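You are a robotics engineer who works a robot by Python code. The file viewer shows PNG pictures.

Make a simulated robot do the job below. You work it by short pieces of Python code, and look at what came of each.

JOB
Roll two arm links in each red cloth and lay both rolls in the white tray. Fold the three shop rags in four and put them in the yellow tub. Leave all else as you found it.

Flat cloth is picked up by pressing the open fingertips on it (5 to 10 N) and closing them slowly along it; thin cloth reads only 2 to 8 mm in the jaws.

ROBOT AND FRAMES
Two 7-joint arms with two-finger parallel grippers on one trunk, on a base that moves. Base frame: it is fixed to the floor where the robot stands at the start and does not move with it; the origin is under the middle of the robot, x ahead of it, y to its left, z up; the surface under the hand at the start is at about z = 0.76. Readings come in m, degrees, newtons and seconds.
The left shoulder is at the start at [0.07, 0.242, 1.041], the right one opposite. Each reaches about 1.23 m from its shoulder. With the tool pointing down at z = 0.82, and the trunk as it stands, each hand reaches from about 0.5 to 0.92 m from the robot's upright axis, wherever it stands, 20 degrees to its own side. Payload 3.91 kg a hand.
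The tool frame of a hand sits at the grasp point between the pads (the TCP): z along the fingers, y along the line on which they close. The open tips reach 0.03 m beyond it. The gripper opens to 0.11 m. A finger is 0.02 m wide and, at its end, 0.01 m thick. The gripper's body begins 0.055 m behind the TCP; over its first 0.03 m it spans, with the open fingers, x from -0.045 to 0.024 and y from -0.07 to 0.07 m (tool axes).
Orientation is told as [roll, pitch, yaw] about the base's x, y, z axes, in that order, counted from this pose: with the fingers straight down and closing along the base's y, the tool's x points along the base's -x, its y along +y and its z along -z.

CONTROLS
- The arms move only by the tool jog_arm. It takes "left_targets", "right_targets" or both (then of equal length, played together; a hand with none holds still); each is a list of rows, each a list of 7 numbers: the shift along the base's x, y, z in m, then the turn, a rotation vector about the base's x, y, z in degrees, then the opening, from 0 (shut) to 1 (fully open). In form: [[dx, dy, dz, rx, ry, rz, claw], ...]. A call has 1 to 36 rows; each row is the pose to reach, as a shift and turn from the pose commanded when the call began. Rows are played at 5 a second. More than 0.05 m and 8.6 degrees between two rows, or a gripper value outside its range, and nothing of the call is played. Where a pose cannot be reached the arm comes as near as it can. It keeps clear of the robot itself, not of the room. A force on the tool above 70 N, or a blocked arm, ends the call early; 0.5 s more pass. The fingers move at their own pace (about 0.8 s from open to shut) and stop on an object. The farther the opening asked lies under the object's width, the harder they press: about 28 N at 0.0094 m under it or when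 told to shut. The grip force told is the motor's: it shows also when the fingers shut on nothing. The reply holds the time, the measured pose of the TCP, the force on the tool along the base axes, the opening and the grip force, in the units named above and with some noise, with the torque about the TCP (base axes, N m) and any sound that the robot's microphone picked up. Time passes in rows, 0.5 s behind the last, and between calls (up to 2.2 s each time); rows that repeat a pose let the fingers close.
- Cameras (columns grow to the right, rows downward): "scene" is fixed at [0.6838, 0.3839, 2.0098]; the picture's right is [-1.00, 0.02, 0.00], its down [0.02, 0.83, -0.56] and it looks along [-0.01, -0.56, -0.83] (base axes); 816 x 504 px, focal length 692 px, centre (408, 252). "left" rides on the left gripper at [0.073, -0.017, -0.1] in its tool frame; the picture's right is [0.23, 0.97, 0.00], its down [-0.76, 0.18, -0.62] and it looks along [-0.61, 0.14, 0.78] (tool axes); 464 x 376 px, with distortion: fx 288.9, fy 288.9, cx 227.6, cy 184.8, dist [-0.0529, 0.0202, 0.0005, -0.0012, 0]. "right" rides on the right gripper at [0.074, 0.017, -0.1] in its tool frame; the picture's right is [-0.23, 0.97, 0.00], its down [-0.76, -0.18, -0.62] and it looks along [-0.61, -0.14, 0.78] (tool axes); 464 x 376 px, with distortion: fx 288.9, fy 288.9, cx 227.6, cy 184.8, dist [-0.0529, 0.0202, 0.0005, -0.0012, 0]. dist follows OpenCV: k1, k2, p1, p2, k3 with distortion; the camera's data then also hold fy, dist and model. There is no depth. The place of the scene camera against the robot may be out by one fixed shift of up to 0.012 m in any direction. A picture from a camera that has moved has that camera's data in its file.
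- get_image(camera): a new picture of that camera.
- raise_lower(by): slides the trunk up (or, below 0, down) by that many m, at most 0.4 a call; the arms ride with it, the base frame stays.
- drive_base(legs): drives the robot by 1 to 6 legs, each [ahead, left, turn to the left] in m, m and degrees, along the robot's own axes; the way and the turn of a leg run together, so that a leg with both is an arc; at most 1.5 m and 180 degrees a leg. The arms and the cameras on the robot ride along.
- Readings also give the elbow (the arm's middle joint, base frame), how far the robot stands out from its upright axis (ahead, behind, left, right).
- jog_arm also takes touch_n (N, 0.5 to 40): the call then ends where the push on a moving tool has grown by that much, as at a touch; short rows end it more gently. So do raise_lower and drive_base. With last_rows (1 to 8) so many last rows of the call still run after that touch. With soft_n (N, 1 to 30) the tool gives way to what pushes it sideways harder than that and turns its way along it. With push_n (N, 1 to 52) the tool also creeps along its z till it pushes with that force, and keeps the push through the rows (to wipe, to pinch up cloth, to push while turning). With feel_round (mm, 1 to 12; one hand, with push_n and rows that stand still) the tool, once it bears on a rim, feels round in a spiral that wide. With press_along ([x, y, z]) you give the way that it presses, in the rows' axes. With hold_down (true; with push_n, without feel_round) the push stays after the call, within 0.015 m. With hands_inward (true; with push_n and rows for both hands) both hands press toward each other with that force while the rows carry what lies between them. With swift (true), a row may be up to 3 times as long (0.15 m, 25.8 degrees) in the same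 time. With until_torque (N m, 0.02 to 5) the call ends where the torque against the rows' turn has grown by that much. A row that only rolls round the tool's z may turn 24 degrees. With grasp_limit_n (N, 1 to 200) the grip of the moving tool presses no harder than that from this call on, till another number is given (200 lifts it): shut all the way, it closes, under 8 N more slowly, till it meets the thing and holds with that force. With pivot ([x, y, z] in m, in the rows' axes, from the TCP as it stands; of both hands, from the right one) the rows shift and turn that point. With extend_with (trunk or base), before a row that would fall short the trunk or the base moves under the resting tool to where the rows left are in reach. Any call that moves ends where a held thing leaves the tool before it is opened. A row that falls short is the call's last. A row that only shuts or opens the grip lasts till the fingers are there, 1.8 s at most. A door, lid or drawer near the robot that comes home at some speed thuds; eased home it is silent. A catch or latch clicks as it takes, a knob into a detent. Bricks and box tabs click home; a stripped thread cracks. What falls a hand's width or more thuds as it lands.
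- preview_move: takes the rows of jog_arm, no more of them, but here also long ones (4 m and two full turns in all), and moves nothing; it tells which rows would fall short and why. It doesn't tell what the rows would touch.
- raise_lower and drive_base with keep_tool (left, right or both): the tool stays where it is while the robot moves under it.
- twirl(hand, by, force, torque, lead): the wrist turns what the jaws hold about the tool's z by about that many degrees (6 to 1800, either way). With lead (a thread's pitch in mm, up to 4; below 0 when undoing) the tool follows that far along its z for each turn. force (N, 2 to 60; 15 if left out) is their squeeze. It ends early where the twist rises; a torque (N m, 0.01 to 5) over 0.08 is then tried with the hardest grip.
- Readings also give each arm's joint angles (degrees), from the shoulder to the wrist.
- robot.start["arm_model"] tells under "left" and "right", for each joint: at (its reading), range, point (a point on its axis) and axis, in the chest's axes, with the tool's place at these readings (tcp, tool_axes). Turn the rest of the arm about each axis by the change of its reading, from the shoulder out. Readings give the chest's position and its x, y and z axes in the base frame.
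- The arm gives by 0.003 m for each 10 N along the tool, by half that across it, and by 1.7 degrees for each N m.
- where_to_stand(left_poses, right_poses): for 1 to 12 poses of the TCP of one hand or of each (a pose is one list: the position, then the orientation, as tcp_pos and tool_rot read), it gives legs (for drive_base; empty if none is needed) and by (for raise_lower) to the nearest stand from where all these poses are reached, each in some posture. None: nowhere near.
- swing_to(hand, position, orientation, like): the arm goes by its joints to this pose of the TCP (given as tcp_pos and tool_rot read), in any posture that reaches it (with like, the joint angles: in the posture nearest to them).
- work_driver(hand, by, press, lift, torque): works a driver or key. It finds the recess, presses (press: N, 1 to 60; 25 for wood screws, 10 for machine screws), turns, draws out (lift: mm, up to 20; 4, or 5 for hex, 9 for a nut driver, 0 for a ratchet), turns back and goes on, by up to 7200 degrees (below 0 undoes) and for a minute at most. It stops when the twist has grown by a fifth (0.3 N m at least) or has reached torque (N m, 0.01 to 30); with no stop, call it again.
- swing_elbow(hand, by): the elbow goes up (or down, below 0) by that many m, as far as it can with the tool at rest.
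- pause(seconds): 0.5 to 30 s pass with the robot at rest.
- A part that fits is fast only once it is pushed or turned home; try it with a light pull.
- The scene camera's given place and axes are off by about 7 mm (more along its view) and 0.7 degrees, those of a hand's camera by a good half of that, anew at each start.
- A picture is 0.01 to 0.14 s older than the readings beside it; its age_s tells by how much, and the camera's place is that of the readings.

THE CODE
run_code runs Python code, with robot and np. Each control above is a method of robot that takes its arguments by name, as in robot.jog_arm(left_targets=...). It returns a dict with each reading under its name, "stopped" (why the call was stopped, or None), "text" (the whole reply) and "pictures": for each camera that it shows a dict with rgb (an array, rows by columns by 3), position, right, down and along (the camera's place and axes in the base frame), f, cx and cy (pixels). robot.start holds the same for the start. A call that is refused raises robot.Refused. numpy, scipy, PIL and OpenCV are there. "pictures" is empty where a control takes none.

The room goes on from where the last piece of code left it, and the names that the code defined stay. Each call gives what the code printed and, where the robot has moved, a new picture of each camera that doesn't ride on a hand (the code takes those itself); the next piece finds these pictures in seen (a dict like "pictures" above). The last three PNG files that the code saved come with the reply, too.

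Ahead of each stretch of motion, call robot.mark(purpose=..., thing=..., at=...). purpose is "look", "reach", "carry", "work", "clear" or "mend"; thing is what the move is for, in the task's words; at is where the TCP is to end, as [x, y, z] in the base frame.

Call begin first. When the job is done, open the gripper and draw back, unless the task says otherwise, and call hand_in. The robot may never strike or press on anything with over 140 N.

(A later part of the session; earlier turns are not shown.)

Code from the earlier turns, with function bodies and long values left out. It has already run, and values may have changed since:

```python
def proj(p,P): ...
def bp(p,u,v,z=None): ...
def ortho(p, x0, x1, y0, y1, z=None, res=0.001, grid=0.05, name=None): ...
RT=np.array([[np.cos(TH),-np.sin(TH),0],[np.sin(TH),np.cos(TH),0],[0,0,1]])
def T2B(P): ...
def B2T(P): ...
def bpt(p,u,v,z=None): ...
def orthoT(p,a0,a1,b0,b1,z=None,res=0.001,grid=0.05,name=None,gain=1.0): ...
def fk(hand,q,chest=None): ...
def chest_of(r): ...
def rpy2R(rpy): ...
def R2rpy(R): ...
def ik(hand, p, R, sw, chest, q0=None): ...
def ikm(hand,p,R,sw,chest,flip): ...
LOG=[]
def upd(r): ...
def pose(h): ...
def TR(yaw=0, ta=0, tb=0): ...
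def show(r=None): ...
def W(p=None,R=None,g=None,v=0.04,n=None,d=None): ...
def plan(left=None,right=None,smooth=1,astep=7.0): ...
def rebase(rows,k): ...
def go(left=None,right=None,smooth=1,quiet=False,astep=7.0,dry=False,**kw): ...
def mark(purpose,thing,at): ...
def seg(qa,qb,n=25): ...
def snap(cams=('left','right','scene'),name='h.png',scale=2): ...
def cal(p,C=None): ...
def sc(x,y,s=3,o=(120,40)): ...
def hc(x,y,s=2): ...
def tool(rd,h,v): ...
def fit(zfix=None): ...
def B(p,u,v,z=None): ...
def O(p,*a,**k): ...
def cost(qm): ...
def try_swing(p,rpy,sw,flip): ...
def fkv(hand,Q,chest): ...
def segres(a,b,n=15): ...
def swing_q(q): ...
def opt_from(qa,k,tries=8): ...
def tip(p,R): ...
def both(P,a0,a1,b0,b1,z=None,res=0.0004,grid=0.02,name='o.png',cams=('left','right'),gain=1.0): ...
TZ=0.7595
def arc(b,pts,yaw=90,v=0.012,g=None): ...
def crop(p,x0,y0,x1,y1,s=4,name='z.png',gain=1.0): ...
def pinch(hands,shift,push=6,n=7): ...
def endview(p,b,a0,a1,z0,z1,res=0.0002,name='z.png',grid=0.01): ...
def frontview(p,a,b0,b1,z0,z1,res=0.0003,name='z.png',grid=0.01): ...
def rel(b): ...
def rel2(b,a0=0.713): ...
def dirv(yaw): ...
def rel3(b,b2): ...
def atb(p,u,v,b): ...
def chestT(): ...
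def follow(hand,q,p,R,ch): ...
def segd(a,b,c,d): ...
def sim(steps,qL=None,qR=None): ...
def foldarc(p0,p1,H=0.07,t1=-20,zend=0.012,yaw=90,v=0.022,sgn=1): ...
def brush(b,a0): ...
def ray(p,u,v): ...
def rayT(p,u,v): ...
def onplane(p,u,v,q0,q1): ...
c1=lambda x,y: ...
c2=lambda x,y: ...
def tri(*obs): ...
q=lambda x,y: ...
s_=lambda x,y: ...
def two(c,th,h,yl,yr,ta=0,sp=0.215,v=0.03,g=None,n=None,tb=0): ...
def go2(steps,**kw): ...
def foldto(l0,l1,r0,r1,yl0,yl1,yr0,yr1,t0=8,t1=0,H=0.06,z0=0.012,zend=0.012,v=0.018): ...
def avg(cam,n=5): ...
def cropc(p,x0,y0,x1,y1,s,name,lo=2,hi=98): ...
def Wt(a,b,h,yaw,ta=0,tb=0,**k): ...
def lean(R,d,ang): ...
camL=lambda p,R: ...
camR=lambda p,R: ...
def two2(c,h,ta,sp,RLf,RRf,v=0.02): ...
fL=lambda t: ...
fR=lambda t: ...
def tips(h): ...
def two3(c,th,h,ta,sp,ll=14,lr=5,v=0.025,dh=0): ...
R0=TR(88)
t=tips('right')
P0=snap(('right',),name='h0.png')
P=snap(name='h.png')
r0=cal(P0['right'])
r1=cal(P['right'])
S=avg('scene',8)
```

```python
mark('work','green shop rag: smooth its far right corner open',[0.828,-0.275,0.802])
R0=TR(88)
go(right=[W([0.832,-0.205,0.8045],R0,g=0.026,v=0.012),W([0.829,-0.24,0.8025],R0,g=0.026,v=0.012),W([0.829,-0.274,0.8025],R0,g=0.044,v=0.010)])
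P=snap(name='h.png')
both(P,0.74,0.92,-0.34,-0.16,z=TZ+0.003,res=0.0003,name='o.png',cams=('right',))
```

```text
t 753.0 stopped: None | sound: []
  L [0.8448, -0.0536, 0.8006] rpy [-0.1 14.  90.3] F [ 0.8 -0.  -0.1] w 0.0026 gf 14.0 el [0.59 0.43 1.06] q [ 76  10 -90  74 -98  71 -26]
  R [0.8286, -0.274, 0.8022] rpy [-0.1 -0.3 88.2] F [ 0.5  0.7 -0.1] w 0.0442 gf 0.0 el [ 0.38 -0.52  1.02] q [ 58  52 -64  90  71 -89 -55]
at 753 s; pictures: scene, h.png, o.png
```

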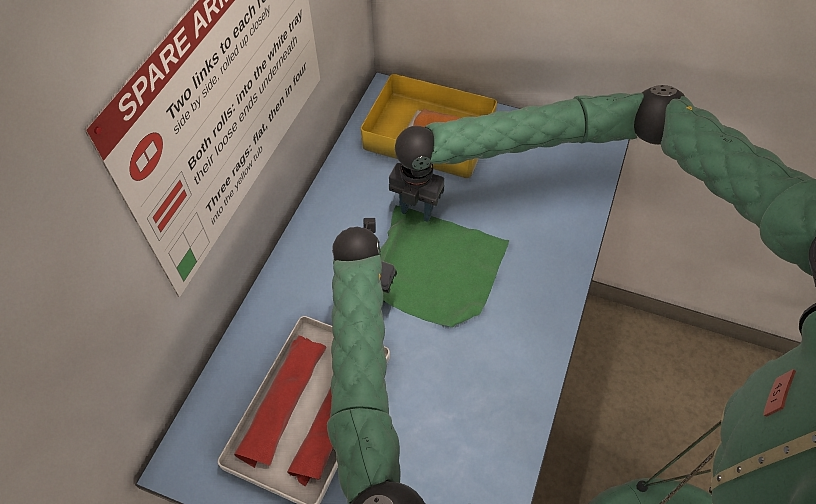

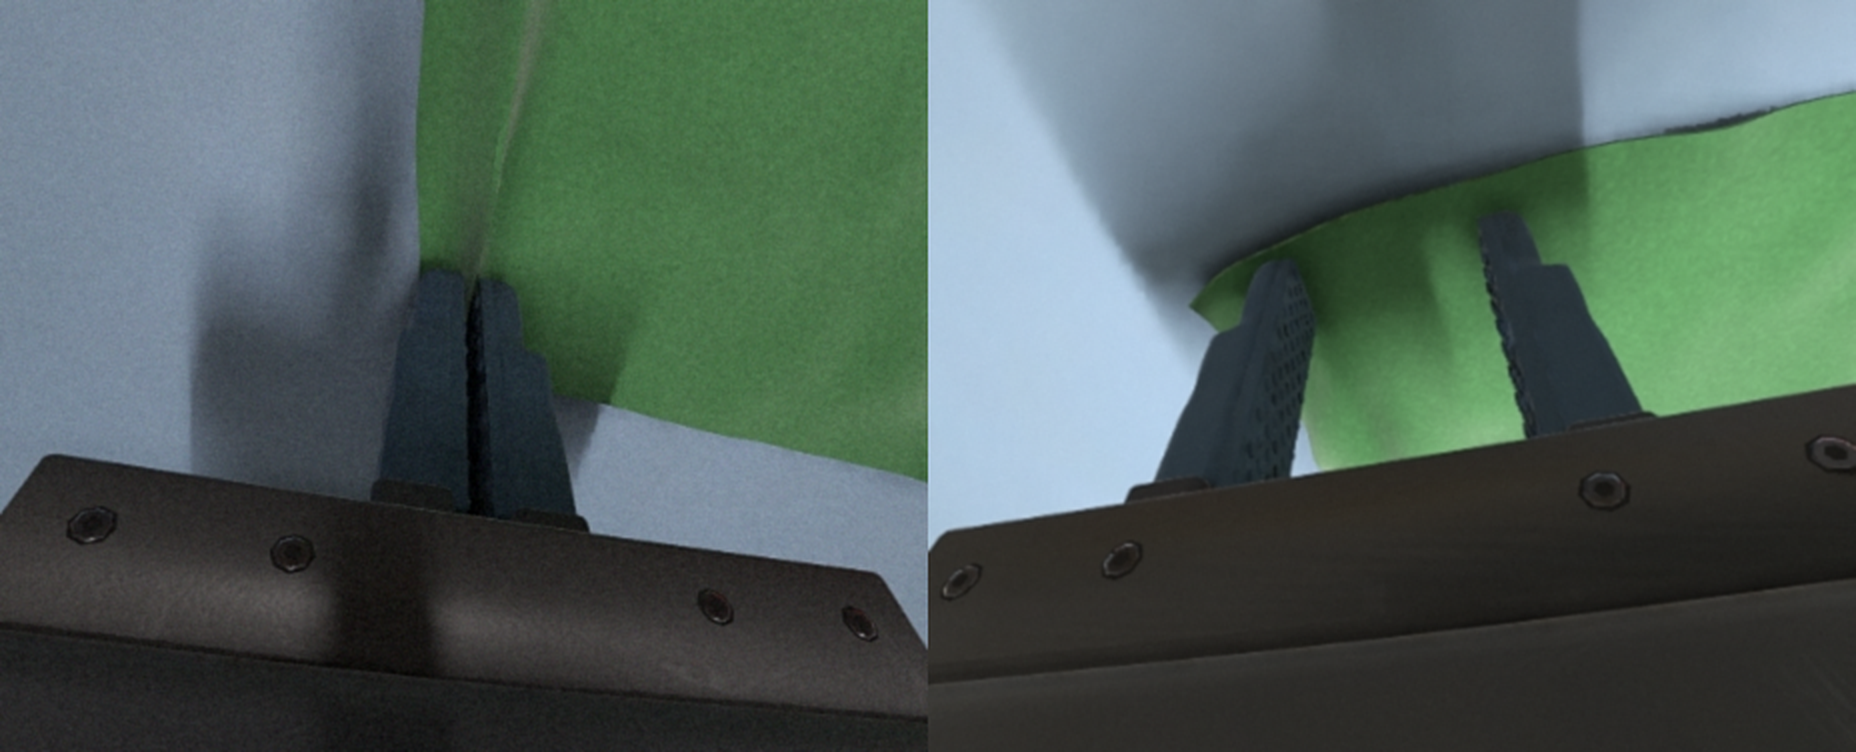

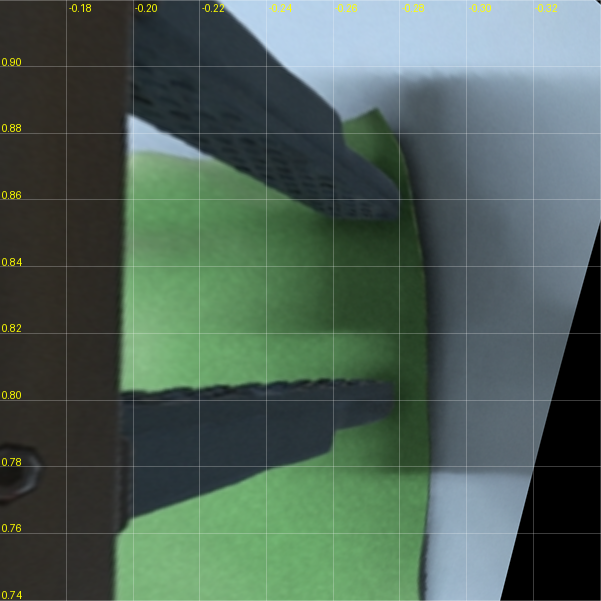

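```python
S=avg('scene',8)
O(S,0.56,0.92,-0.34,0.02,z=TZ+0.003,res=0.0004,grid=0.02,gain=1.5).save('o.png')
crop(S,370,185,460,255,s=10,name='z.png',gain=1.8)
print(tips('left'),tips('right'))
for h in (0.0,0.01,0.02,0.03):
    print(h,[B(P['right'],*hc(*q),z=TZ+h)[:2].round(3).tolist() for q in [(1190,305),(1220,272),(1340,215),(1580,148),(1312,440)]])
```

```text
[ 0.845 -0.061  0.771] [ 0.829 -0.274  0.772]
0.0 [[0.889, -0.272], [0.876, -0.279], [0.839, -0.286], [0.779, -0.288], [0.873, -0.211]]
0.01 [[0.883, -0.277], [0.871, -0.284], [0.837, -0.29], [0.781, -0.292], [0.869, -0.22]]
0.02 [[0.878, -0.282], [0.867, -0.288], [0.835, -0.294], [0.783, -0.295], [0.865, -0.23]]
0.03 [[0.872, -0.287], [0.862, -0.293], [0.833, -0.298], [0.786, -0.299], [0.86, -0.239]]
at 753 s; pictures: o.png, z.png
```

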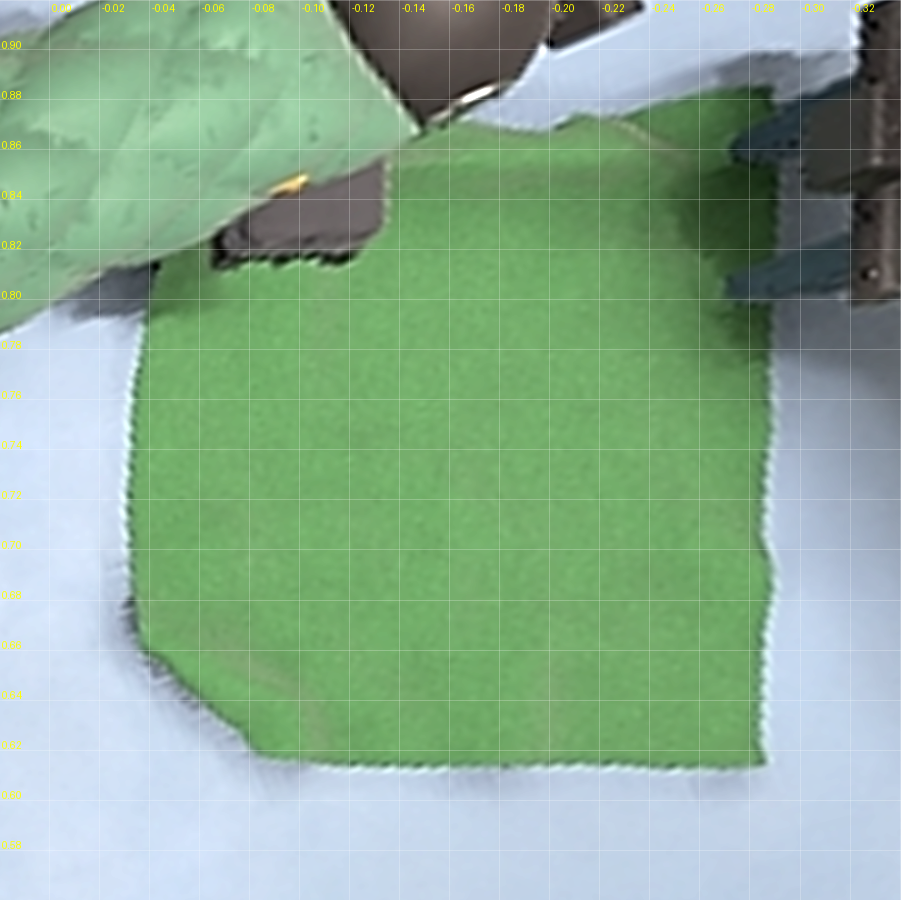

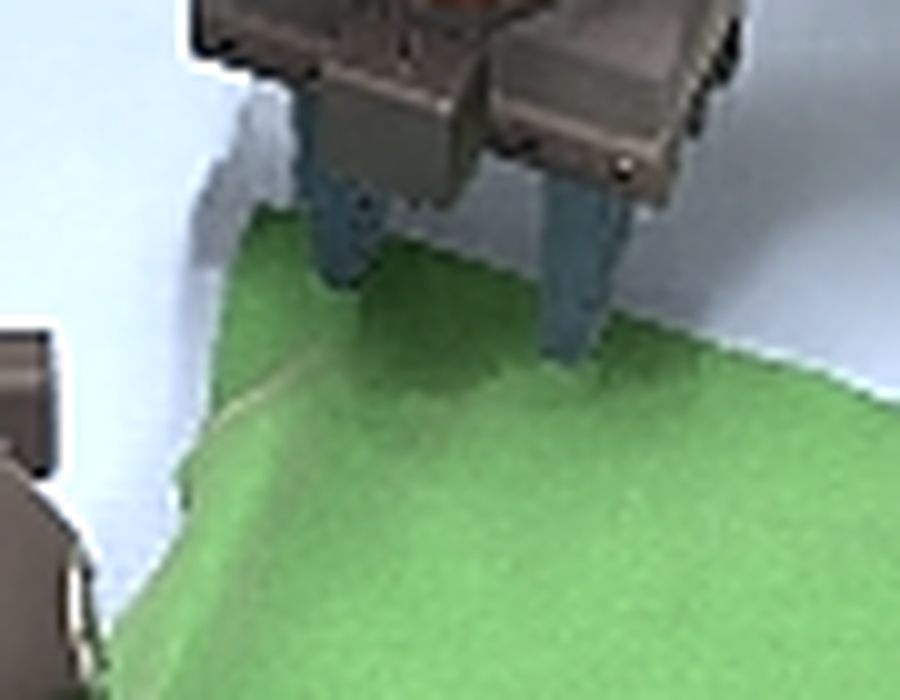

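```python
mark('reach','green shop rag: far right corner',[0.843,-0.272,0.793])
R0=TR(89)
go(right=[W([0.8425,-0.2725,0.801],R0,g=0.044,v=0.010),W([0.843,-0.2725,0.7932],R0,v=0.005)],quiet=True)
P0=snap(('right',),name='h0.png')
pinch(['right'],[-0.004,0,0],push=7,n=10)
P=snap(name='h.png')
```

```text
t 766.2 stopped: None | sound: []
  L [0.8448, -0.0536, 0.8005] rpy [-0.1 14.  90.3] F [ 0.4 -0.2 -0.4] w 0.0026 gf 14.5 el [0.59 0.43 1.06] q [ 76  10 -90  74 -98  71 -26]
  R [0.84, -0.2726, 0.7924] rpy [-0.3  0.  88.8] F [0.3 0.8 6.3] w 0.0026 gf 14.4 el [ 0.39 -0.51  1.01] q [ 58  51 -64  88  70 -89 -56]
at 766 s; pictures: scene, h0.png, h.png
```

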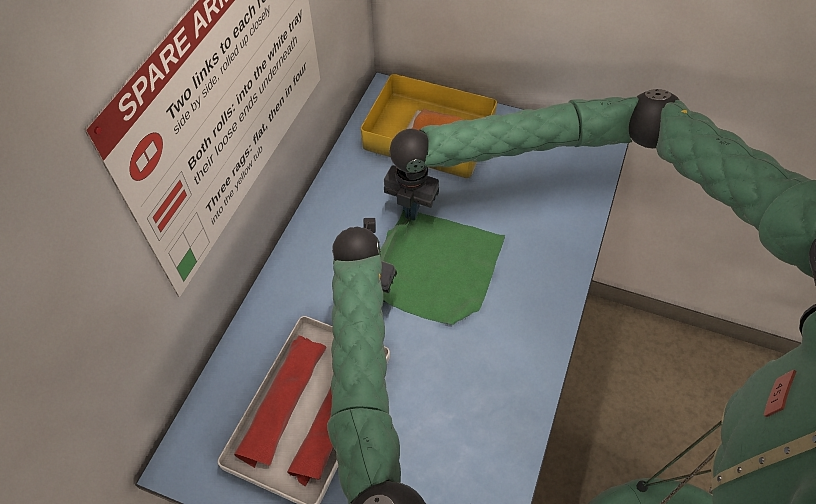

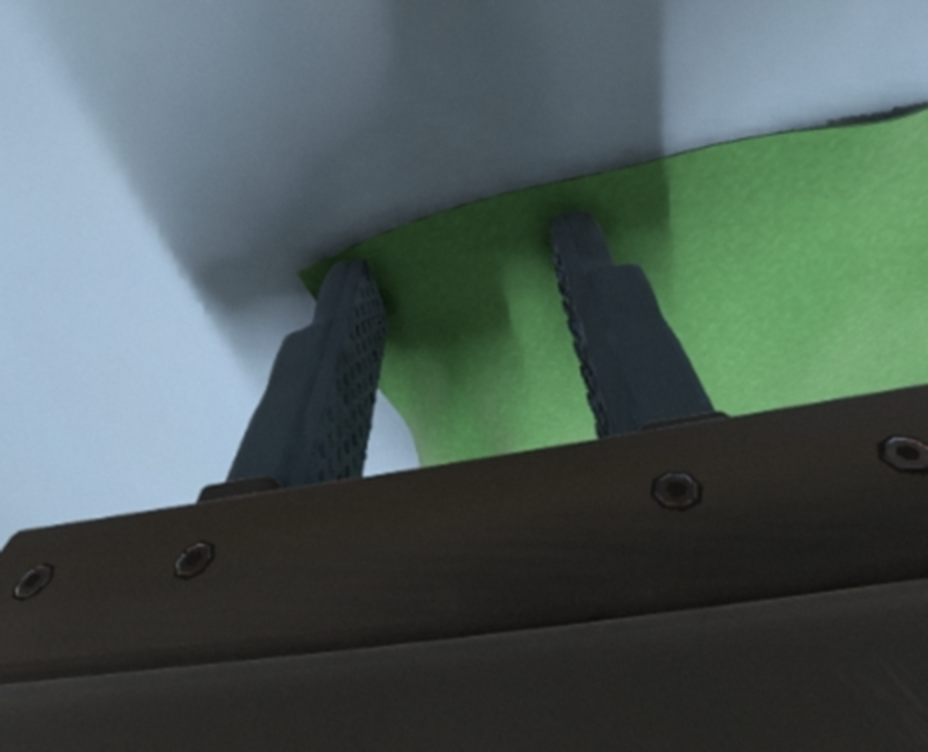

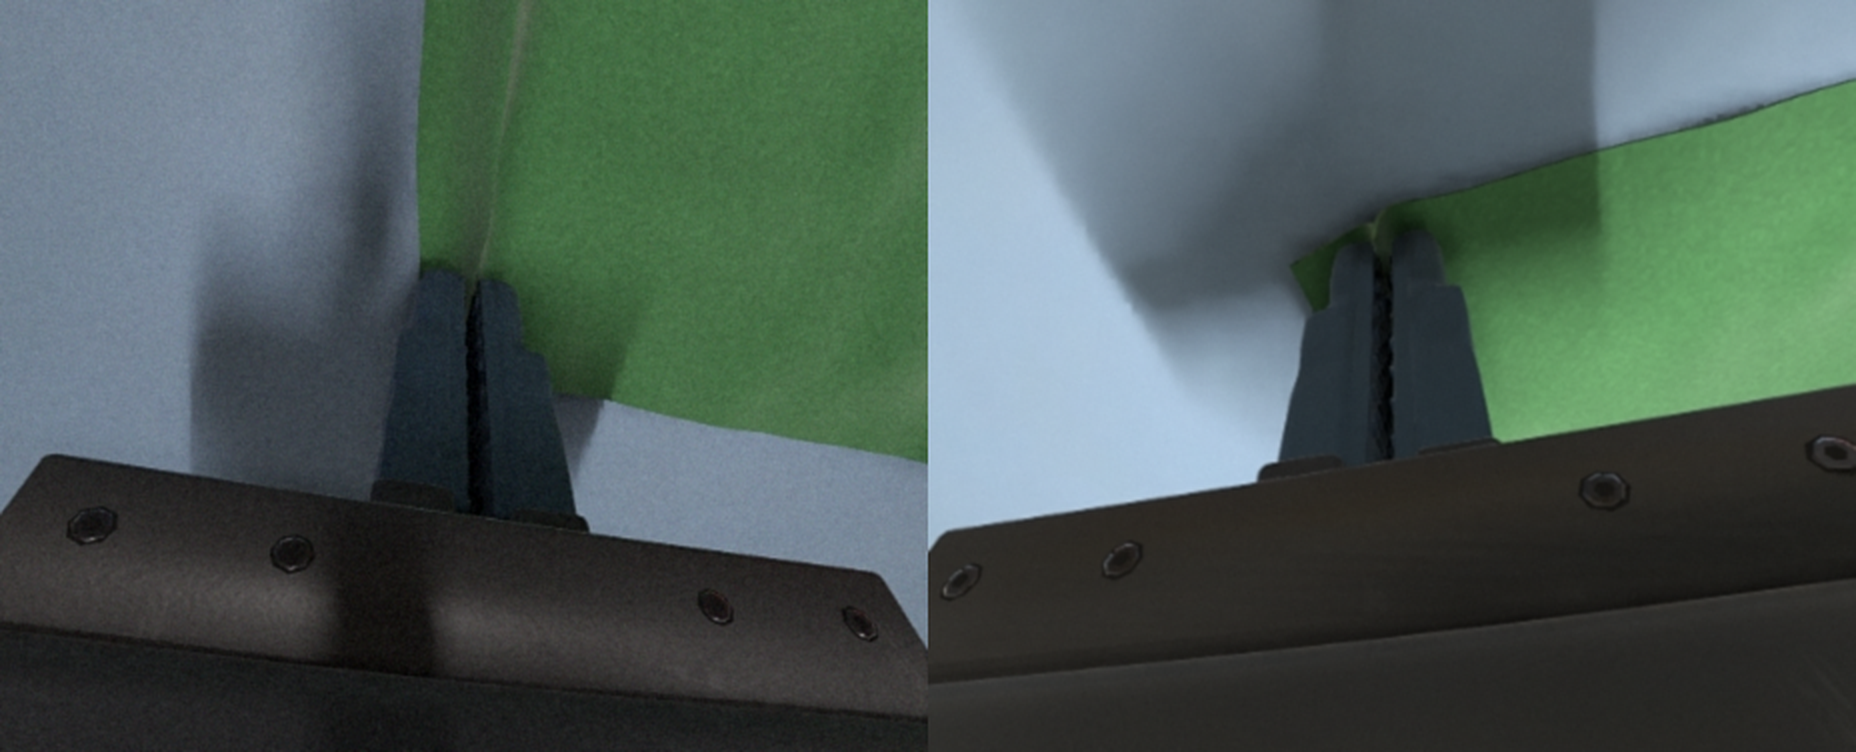

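```python
for r in LOG:
    pr=B2T(r['right_tcp_pos']); pl=B2T(r['left_tcp_pos'])
    if r['right_grip_width']<0.004 and r['left_grip_width']<0.004 and (pr[0]<0.56 or pr[2]>1.0):
        print(r['time'],pl.round(3),pr.round(3),R2rpy(RT.T@rpy2R(r['right_tool_rot'])).round(0),'el',B2T(r['right_elbow']).round(2),B2T(r['left_elbow']).round(2))
S=avg('scene',8)
O(S,0.56,0.92,-0.34,0.02,z=TZ+0.003,res=0.0004,grid=0.02,gain=1.5).save('o.png')
```

```text
252.6 [0.532 0.023 0.792] [ 0.527 -0.168  0.802] [-0.  0. 90.] el [ 0.27 -0.6   1.06] [0.57 0.52 1.04]
254.3 [0.533 0.068 0.803] [ 0.527 -0.168  0.803] [-0.  0. 90.] el [ 0.27 -0.6   1.06] [0.56 0.57 1.06]
423.8 [0.476 0.015 0.792] [ 0.483 -0.231  0.792] [ 0. -0. 90.] el [ 0.19 -0.63  1.08] [0.56 0.51 1.01]
435.5 [0.485 0.013 0.792] [ 0.495 -0.23   0.792] [ 0. -0. 90.] el [ 0.2  -0.63  1.08] [0.56 0.51 1.01]
514.2 [0.788 0.007 1.036] [ 0.787 -0.209  1.034] [-24.   0.  90.] el [ 0.36 -0.55  1.07] [0.59 0.5  1.27]
514.8 [0.788 0.007 1.036] [ 0.787 -0.208  1.034] [-24.   0.  90.] el [ 0.36 -0.55  1.07] [0.59 0.5  1.27]
521.8 [0.5   0.008 0.802] [ 0.501 -0.208  0.801] [-8. -0. 90.] el [ 0.2  -0.62  1.06] [0.59 0.48 1.11]
590.9 [0.782 0.002 1.048] [ 0.782 -0.232  1.051] [-25.   0.  90.] el [ 0.35 -0.57  1.1 ] [0.59 0.5  1.24]
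591.5 [0.782 0.002 1.048] [ 0.782 -0.232  1.051] [-25.   0.  90.] el [ 0.35 -0.57  1.1 ] [0.59 0.5  1.24]
596.8 [0.501 0.019 0.802] [ 0.501 -0.217  0.801] [-8.  0. 90.] el [ 0.19 -0.63  1.08] [0.58 0.5  1.08]
677.9 [ 0.783 -0.012  1.059] [ 0.783 -0.219  1.061] [ 27.   7. -74.] el [ 0.36 -0.5   0.95] [0.59 0.52 1.21]
678.6 [ 0.783 -0.012  1.059] [ 0.783 -0.218  1.06 ] [ 27.   7. -74.] el [ 0.36 -0.5   0.95] [0.59 0.52 1.21]
681.9 [ 0.783 -0.012  1.059] [ 0.783 -0.243  1.061] [ 27.   7. -73.] el [ 0.35 -0.51  0.96] [0.59 0.52 1.21]
682.6 [ 0.783 -0.012  1.059] [ 0.783 -0.243  1.06 ] [ 27.   7. -73.] el [ 0.35 -0.51  0.96] [0.59 0.52 1.21]
685.7 [ 0.783 -0.011  1.059] [ 0.783 -0.226  1.061] [ 18. -23. -72.] el [ 0.39 -0.52  1.04] [0.59 0.54 1.2 ]
686.4 [ 0.783 -0.01   1.059] [ 0.783 -0.226  1.061] [ 18. -23. -72.] el [ 0.39 -0.52  1.04] [0.59 0.54 1.2 ]
691.6 [0.516 0.005 0.804] [ 0.516 -0.211  0.805] [  4. -13. -69.] el [ 0.22 -0.6   1.  ] [0.56 0.55 1.03]
734.2 [ 0.754 -0.053  1.033] [ 0.75  -0.202  1.033] [-25.  -6.  87.] el [ 0.33 -0.57  1.08] [0.6  0.5  1.19]
734.9 [ 0.755 -0.054  1.033] [ 0.749 -0.202  1.033] [-25.  -6.  87.] el [ 0.33 -0.57  1.08] [0.6  0.5  1.19]
739.1 [ 0.601 -0.054  1.03 ] [ 0.601 -0.202  1.031] [-28.  -6.  90.] el [ 0.23 -0.62  1.12] [0.6  0.49 1.19]
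739.7 [ 0.601 -0.053  1.03 ] [ 0.601 -0.202  1.031] [-28.  -6.  90.] el [ 0.23 -0.62  1.12] [0.6  0.49 1.19]
at 766 s; pictures: o.png
```

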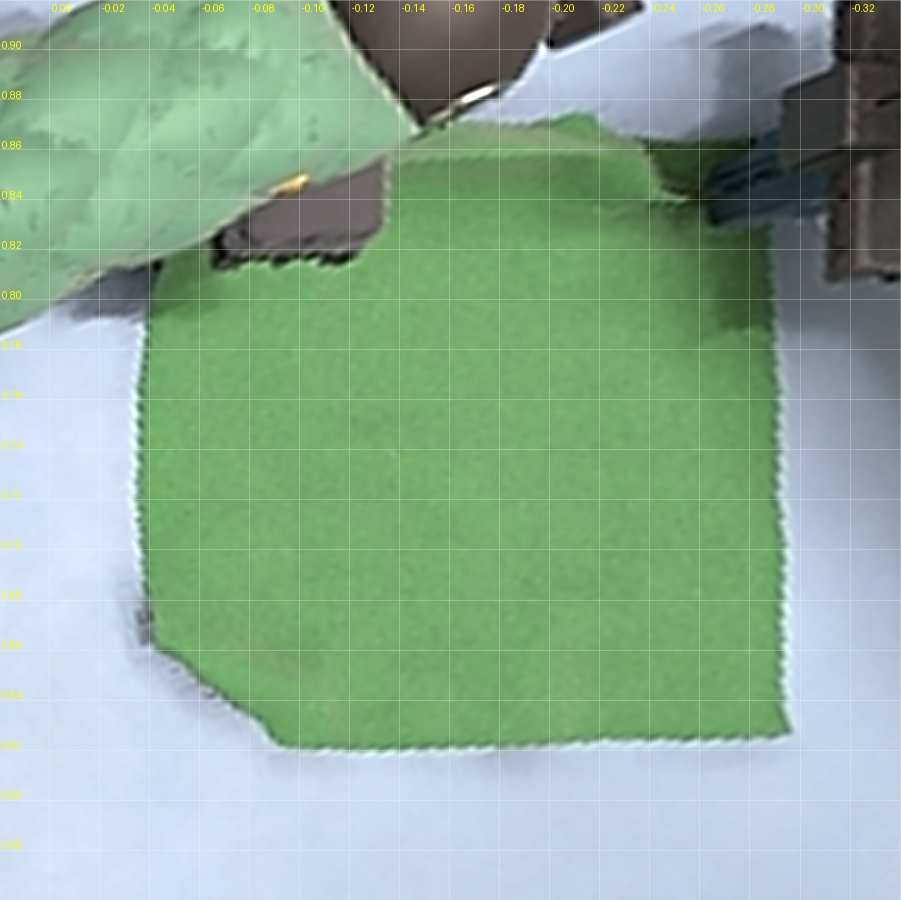

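```python
def pair(a,h,bc,ta,da=0,dh=0,sp=0.2125,ll=12,lr=0,v=0.025):
    RL=lean(lean(TR(90),[0,-1],ll),[1,0],ta); RR=lean(lean(TR(89),[0,1],lr),[1,0],ta)
    return W(tip([a+da,bc+sp/2,TZ+h+dh],RL),RL,v=v),W(tip([a,bc-sp/2,TZ+h],RR),RR,v=v)
st=[pair(0.839,0.03,-0.165,3,0.005,0.004,ll=14,v=0.012),pair(0.83,0.10,-0.15,10,0.003,0.010,v=0.022),pair(0.812,0.19,-0.122,19,0,0.013,v=0.024),pair(0.795,0.262,-0.106,25,0,0.014,v=0.018)]
go2(st,dry=True)
mark('work','green shop rag: lift to hang and turn it face down',[0.785,-0.106,1.05])
go2(st)
P=snap(name='h.png')
```

```text
18 rows; every row is in reach
t 770.2 stopped: None | sound: []
  L [0.7833, 0.0064, 1.0623] rpy [-25.3  11.1  85. ] F [ 0.2  0.2 -0.7] w 0.0026 gf 13.9 el [0.59 0.54 1.21] q [  92   22  -88  103 -110   77   -9]
  R [0.7823, -0.2128, 1.046] rpy [-24.7  -0.2  89.1] F [ 0.6  1.  -0.5] w 0.0026 gf 14.6 el [ 0.36 -0.56  1.09] q [ 66  59 -56 114  65 -90 -41]
at 771 s; pictures: scene, h.png
```

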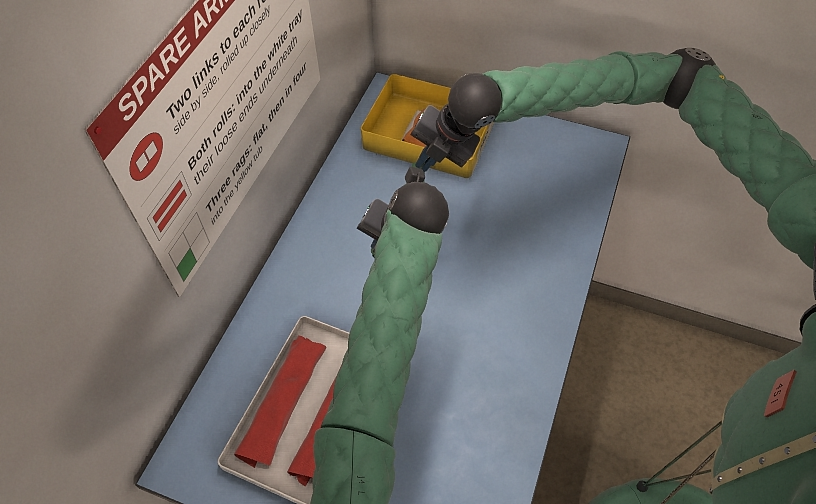

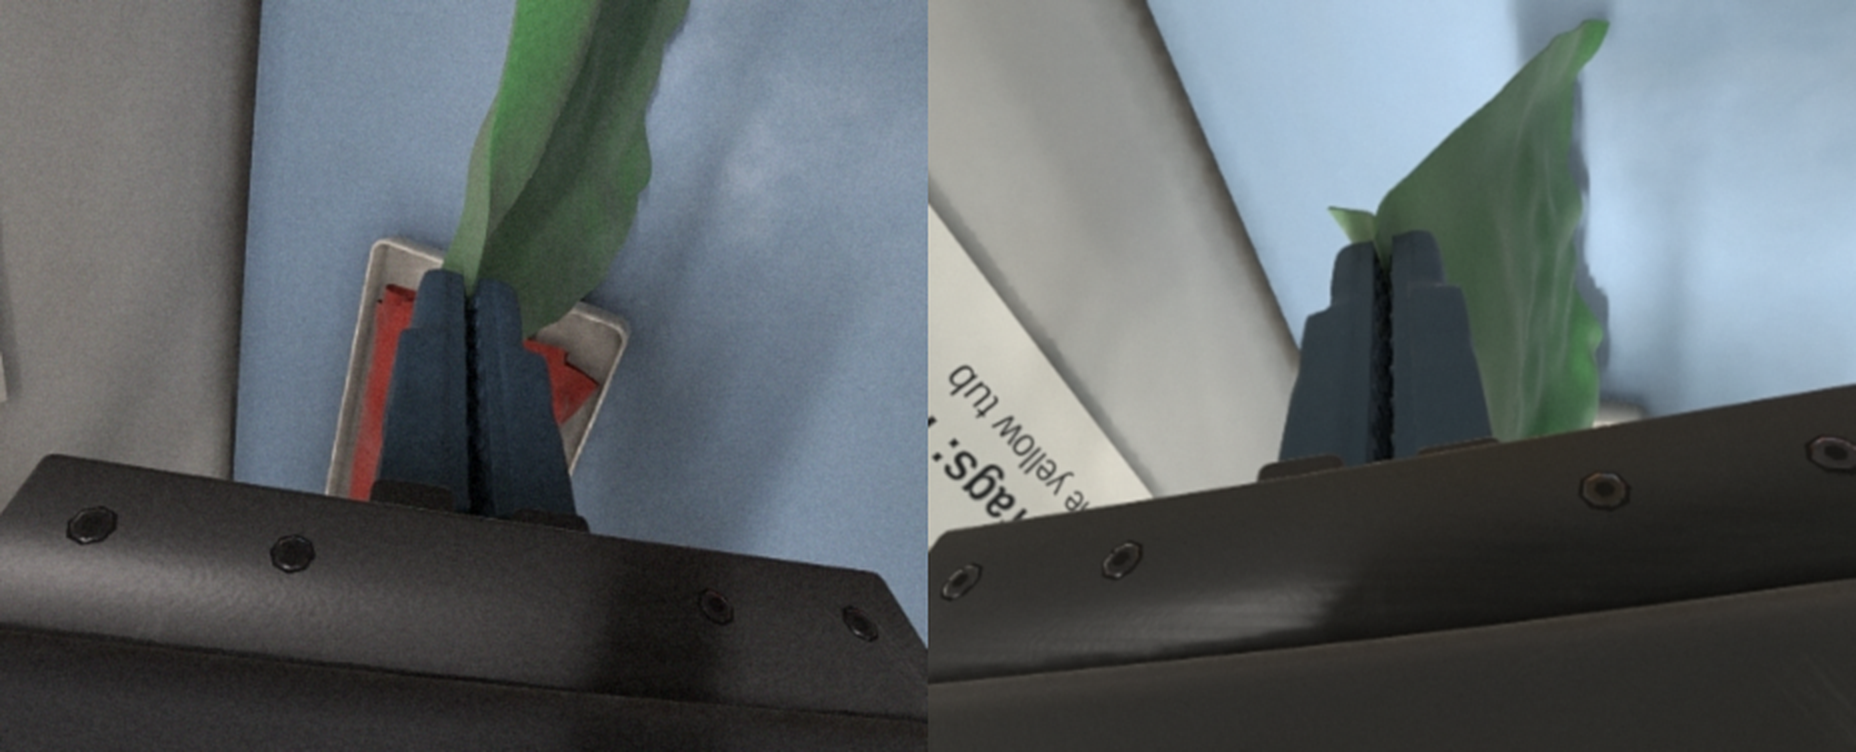

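```python
st=[pair(0.793,0.228,-0.106,25,0,0.014,v=0.012),pair(0.765,0.212,-0.106,24,-0.001,0.014,v=0.016),pair(0.715,0.18,-0.106,22,-0.004,0.013,v=0.02),pair(0.65,0.118,-0.106,18,-0.008,0.011,v=0.022),
    pair(0.585,0.058,-0.106,13,-0.011,0.007,v=0.022),pair(0.545,0.027,-0.106,10,-0.013,0.003,v=0.018),pair(0.512,0.012,-0.106,8,-0.014,0.0,v=0.012)]
go2(st,dry=True)
mark('work','green shop rag: lay it flat, face down',[0.505,-0.106,0.80])
go2(st)
P=snap(name='h.png')
S=avg('scene',8)
O(S,0.44,0.82,-0.28,0.10,z=TZ+0.003,res=0.0004,grid=0.02,gain=1.5).save('o.png')
```

```text
28 rows; every row is in reach
t 778.9 stopped: None | sound: []
  L [0.4933, 0.0065, 0.8015] rpy [-8.6 11.8 88.3] F [ 0.4  0.1 -0.1] w 0.0026 gf 14.2 el [0.56 0.54 1.04] q [  74   21 -100  125 -124   77   17]
  R [0.5067, -0.2118, 0.8011] rpy [-8.  -0.2 88.9] F [0.8 1.  0.2] w 0.0026 gf 14.5 el [ 0.2  -0.62  1.07] q [ 42  74 -66 136  58 -79 -27]
at 779 s; pictures: scene, h.png, o.png
```

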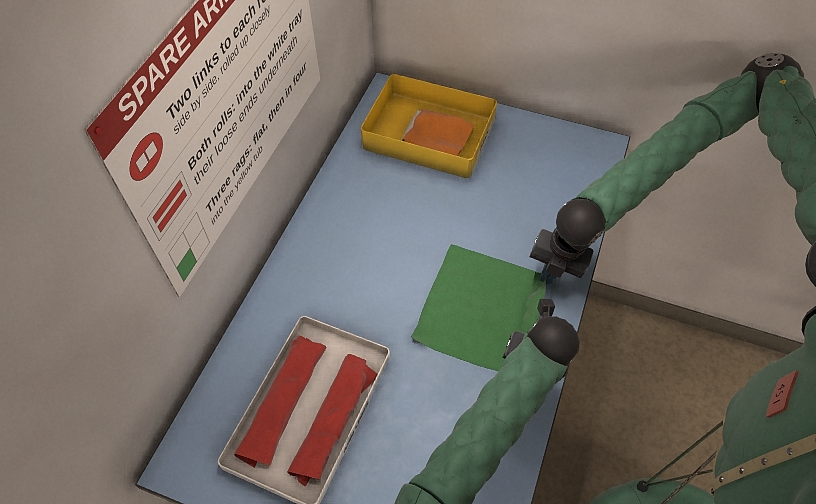

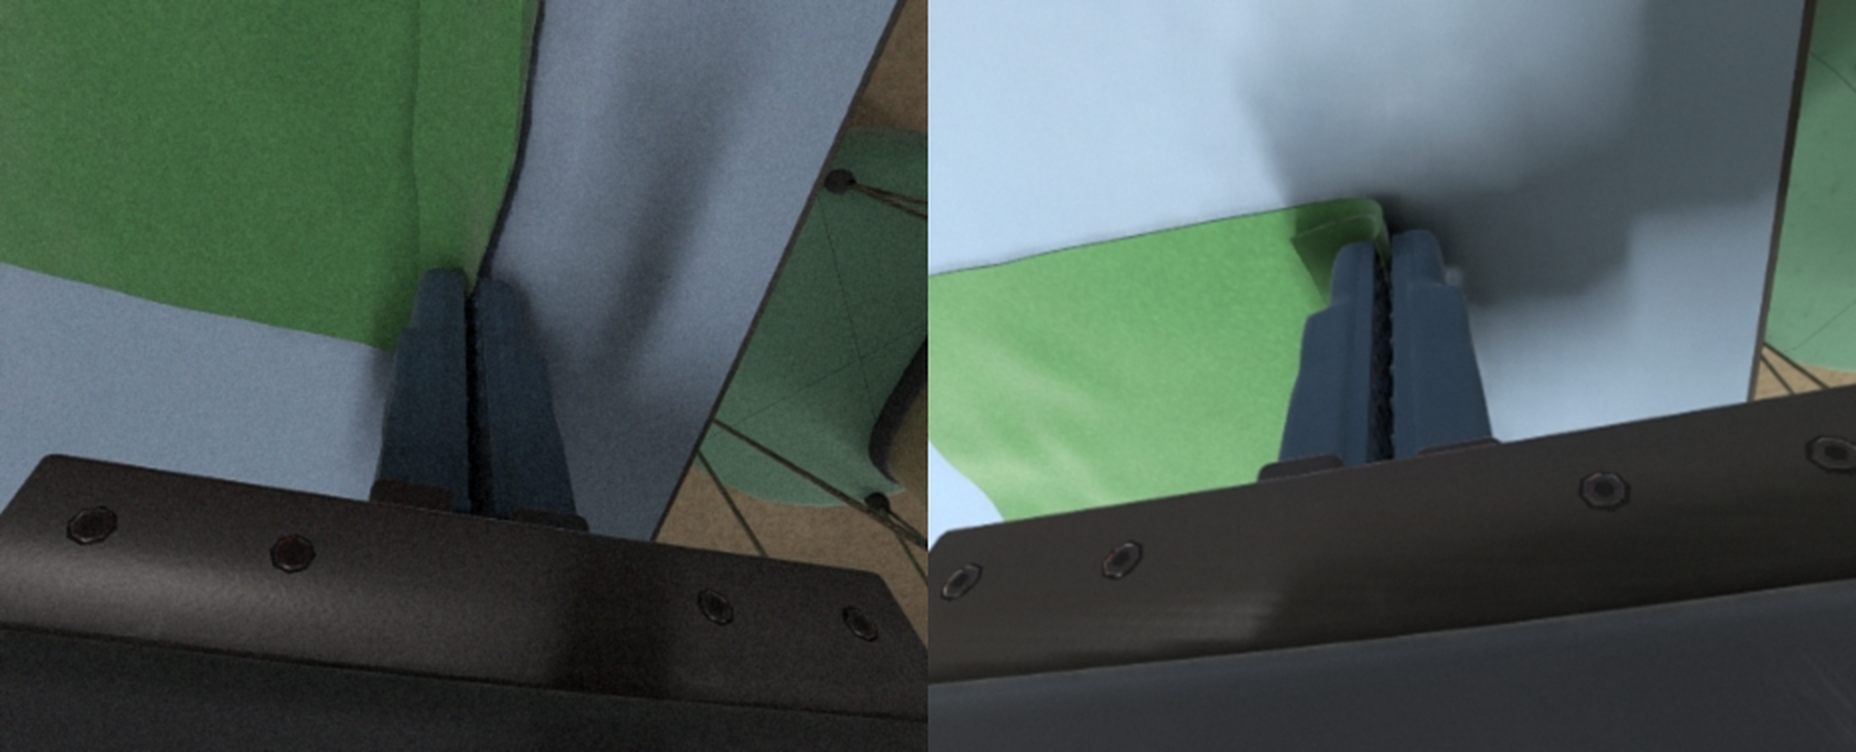

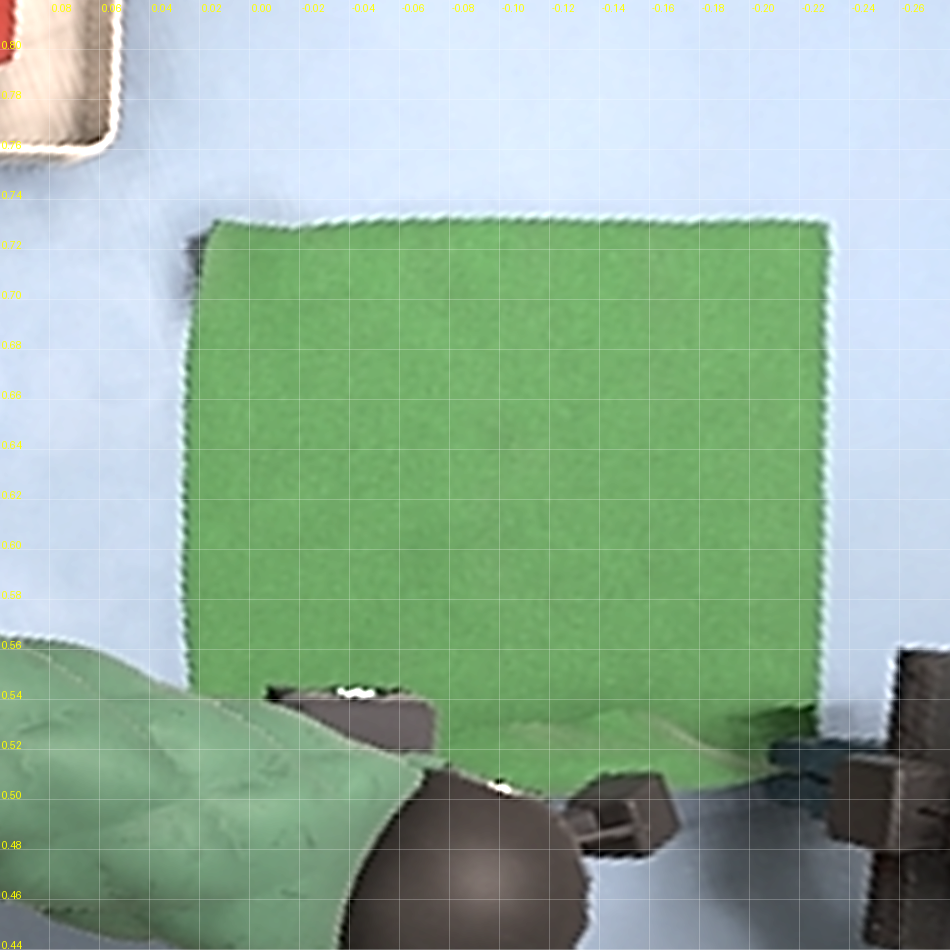

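```python
l0=tips('left')[:2]; r0=tips('right')[:2]; l1=np.array([0.692,-0.0025]); r1=np.array([0.682,-0.215])
st=[]
for th in (30,60,90,120,150,180):
    s=(1-np.cos(np.radians(th)))/2; z=0.06*np.sin(np.radians(th))*(th<180)+0.012+0.001*s; t=8*(1-s); v=0.018 if th<180 else 0.01
    RL=lean(lean(TR(90),[0,-1],12-8*s),[1,0],t); RR=lean(TR(89+s),[1,0],t)
    st.append([W(tip([*(l0+(l1-l0)*s),TZ+z],RL),RL,v=v),W(tip([*(r0+(r1-r0)*s),TZ+z],RR),RR,v=v)])
go2(st,dry=True)
mark('work','green shop rag: first fold',[0.687,-0.109,0.80])
go2(st)
P=snap(name='h.png')
both(P,0.58,0.80,-0.27,0.07,z=TZ+0.004,res=0.0004,name='o.png')
```

```text
19 rows; every row is in reach
t 783.0 stopped: None | sound: []
  L [0.692, -0.0005, 0.8015] rpy [ 0.   3.9 89.8] F [ 0.4 -0.3  0.1] w 0.0026 gf 14.2 el [0.58 0.5  1.07] q [  78   17  -96   98 -103   78   -8]
  R [0.6826, -0.2143, 0.8022] rpy [-0.2  0.  90.2] F [0.7 0.6 0.2] w 0.0026 gf 14.5 el [ 0.32 -0.56  1.02] q [ 52  60 -65 112  70 -89 -42]
at 783 s; pictures: scene, h.png, o.png
```

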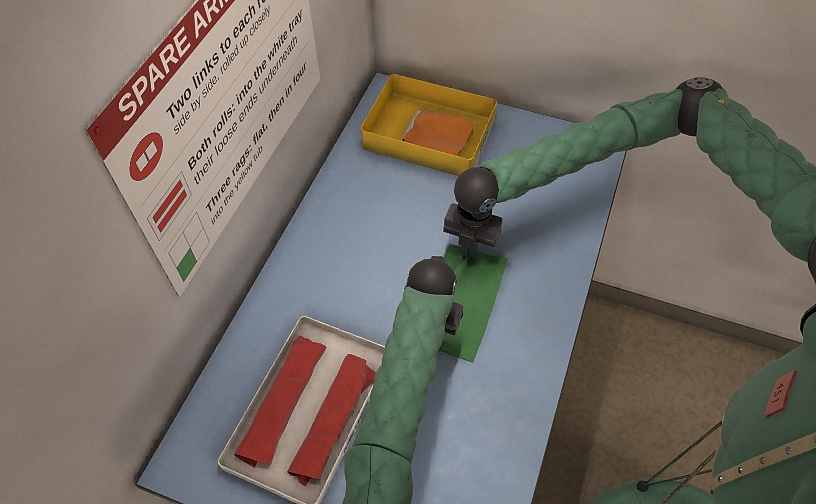

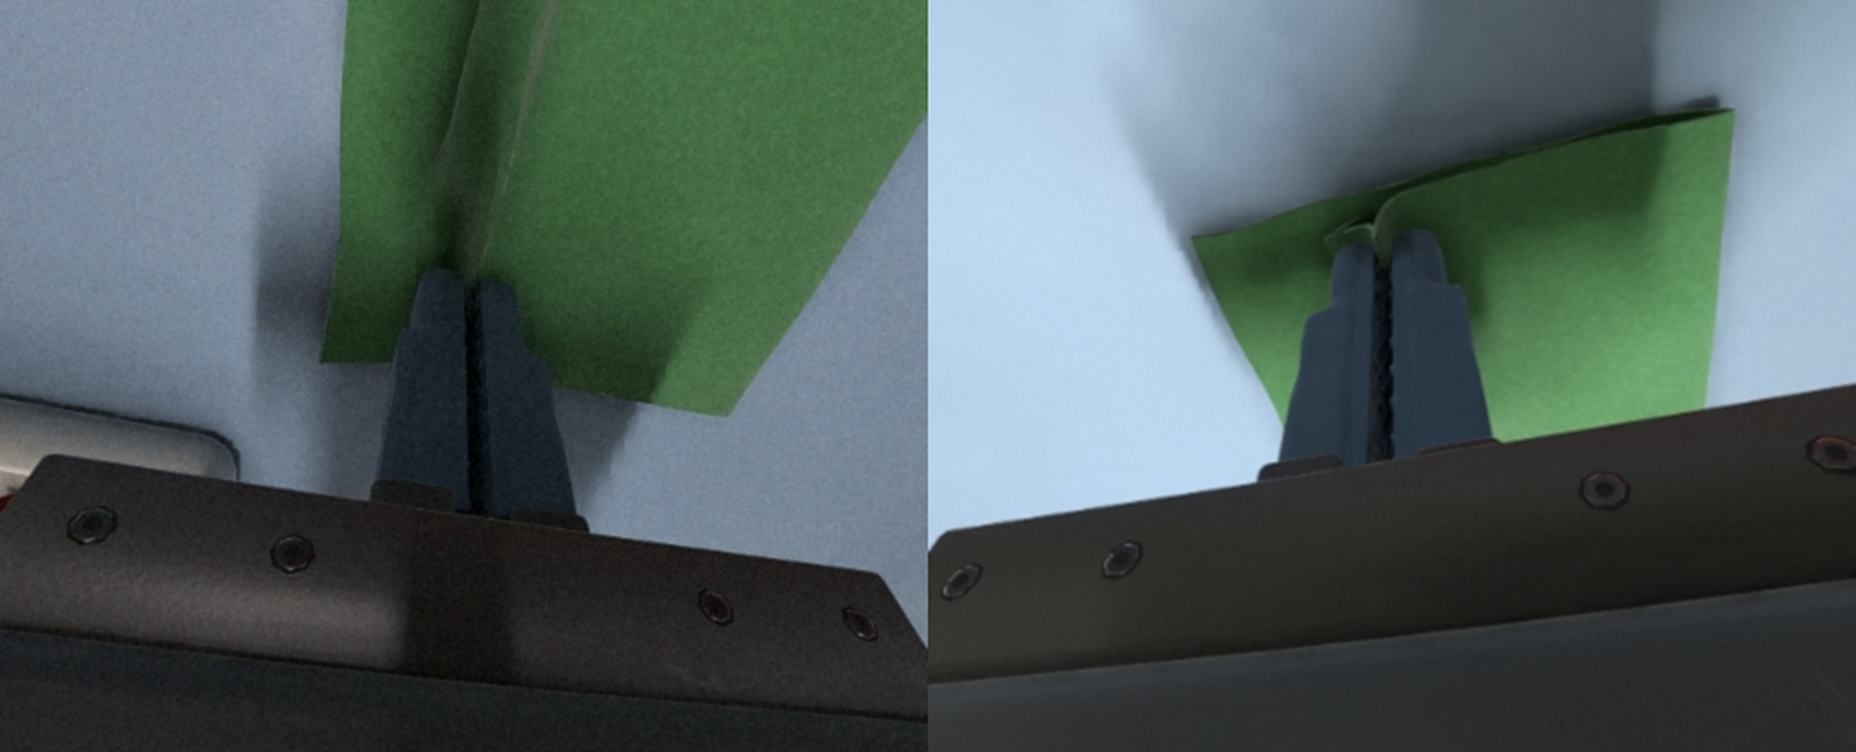

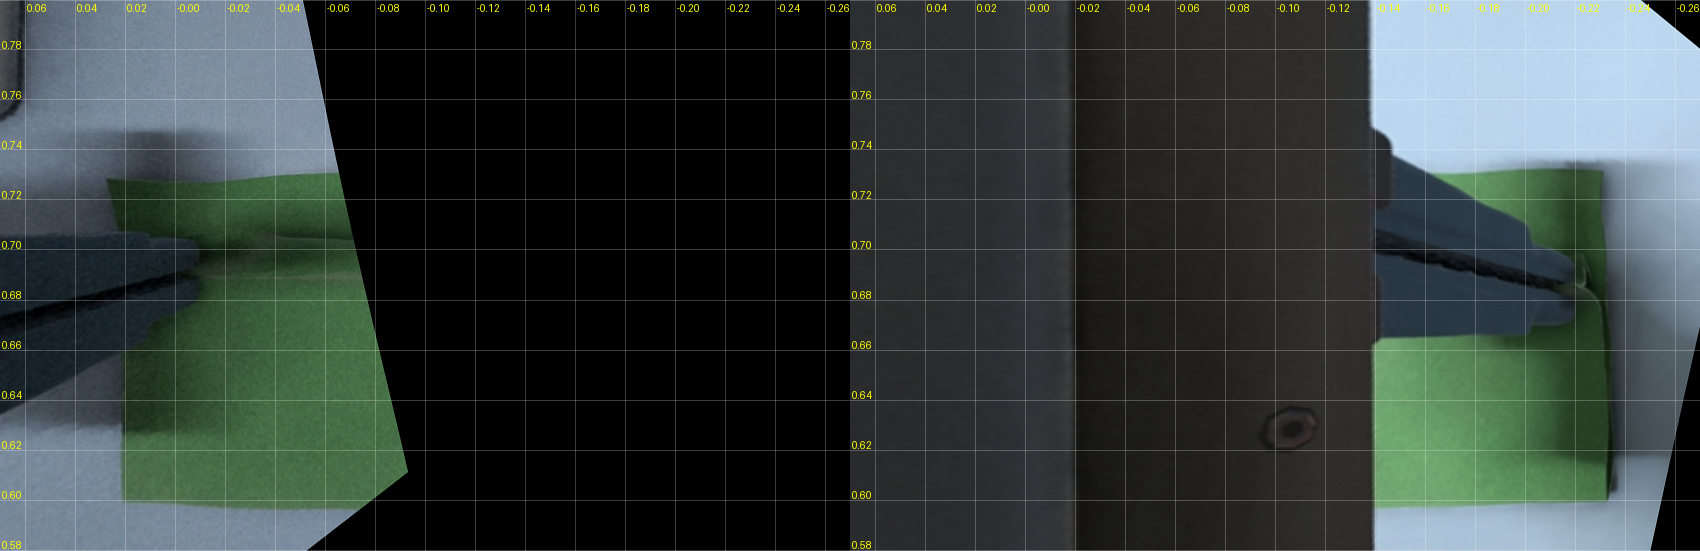

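```python
A=avg('right',6); Lp=avg('left',6)
crop(A,170,80,270,160,s=10,name='z.png',gain=1.8)
crop(Lp,170,0,300,190,s=6,name='z2.png',gain=2.2)
S=avg('scene',8); crop(S,435,235,520,300,s=11,name='z3.png',gain=1.9)
```

```text
at 783 s; pictures: z.png, z2.png, z3.png
```

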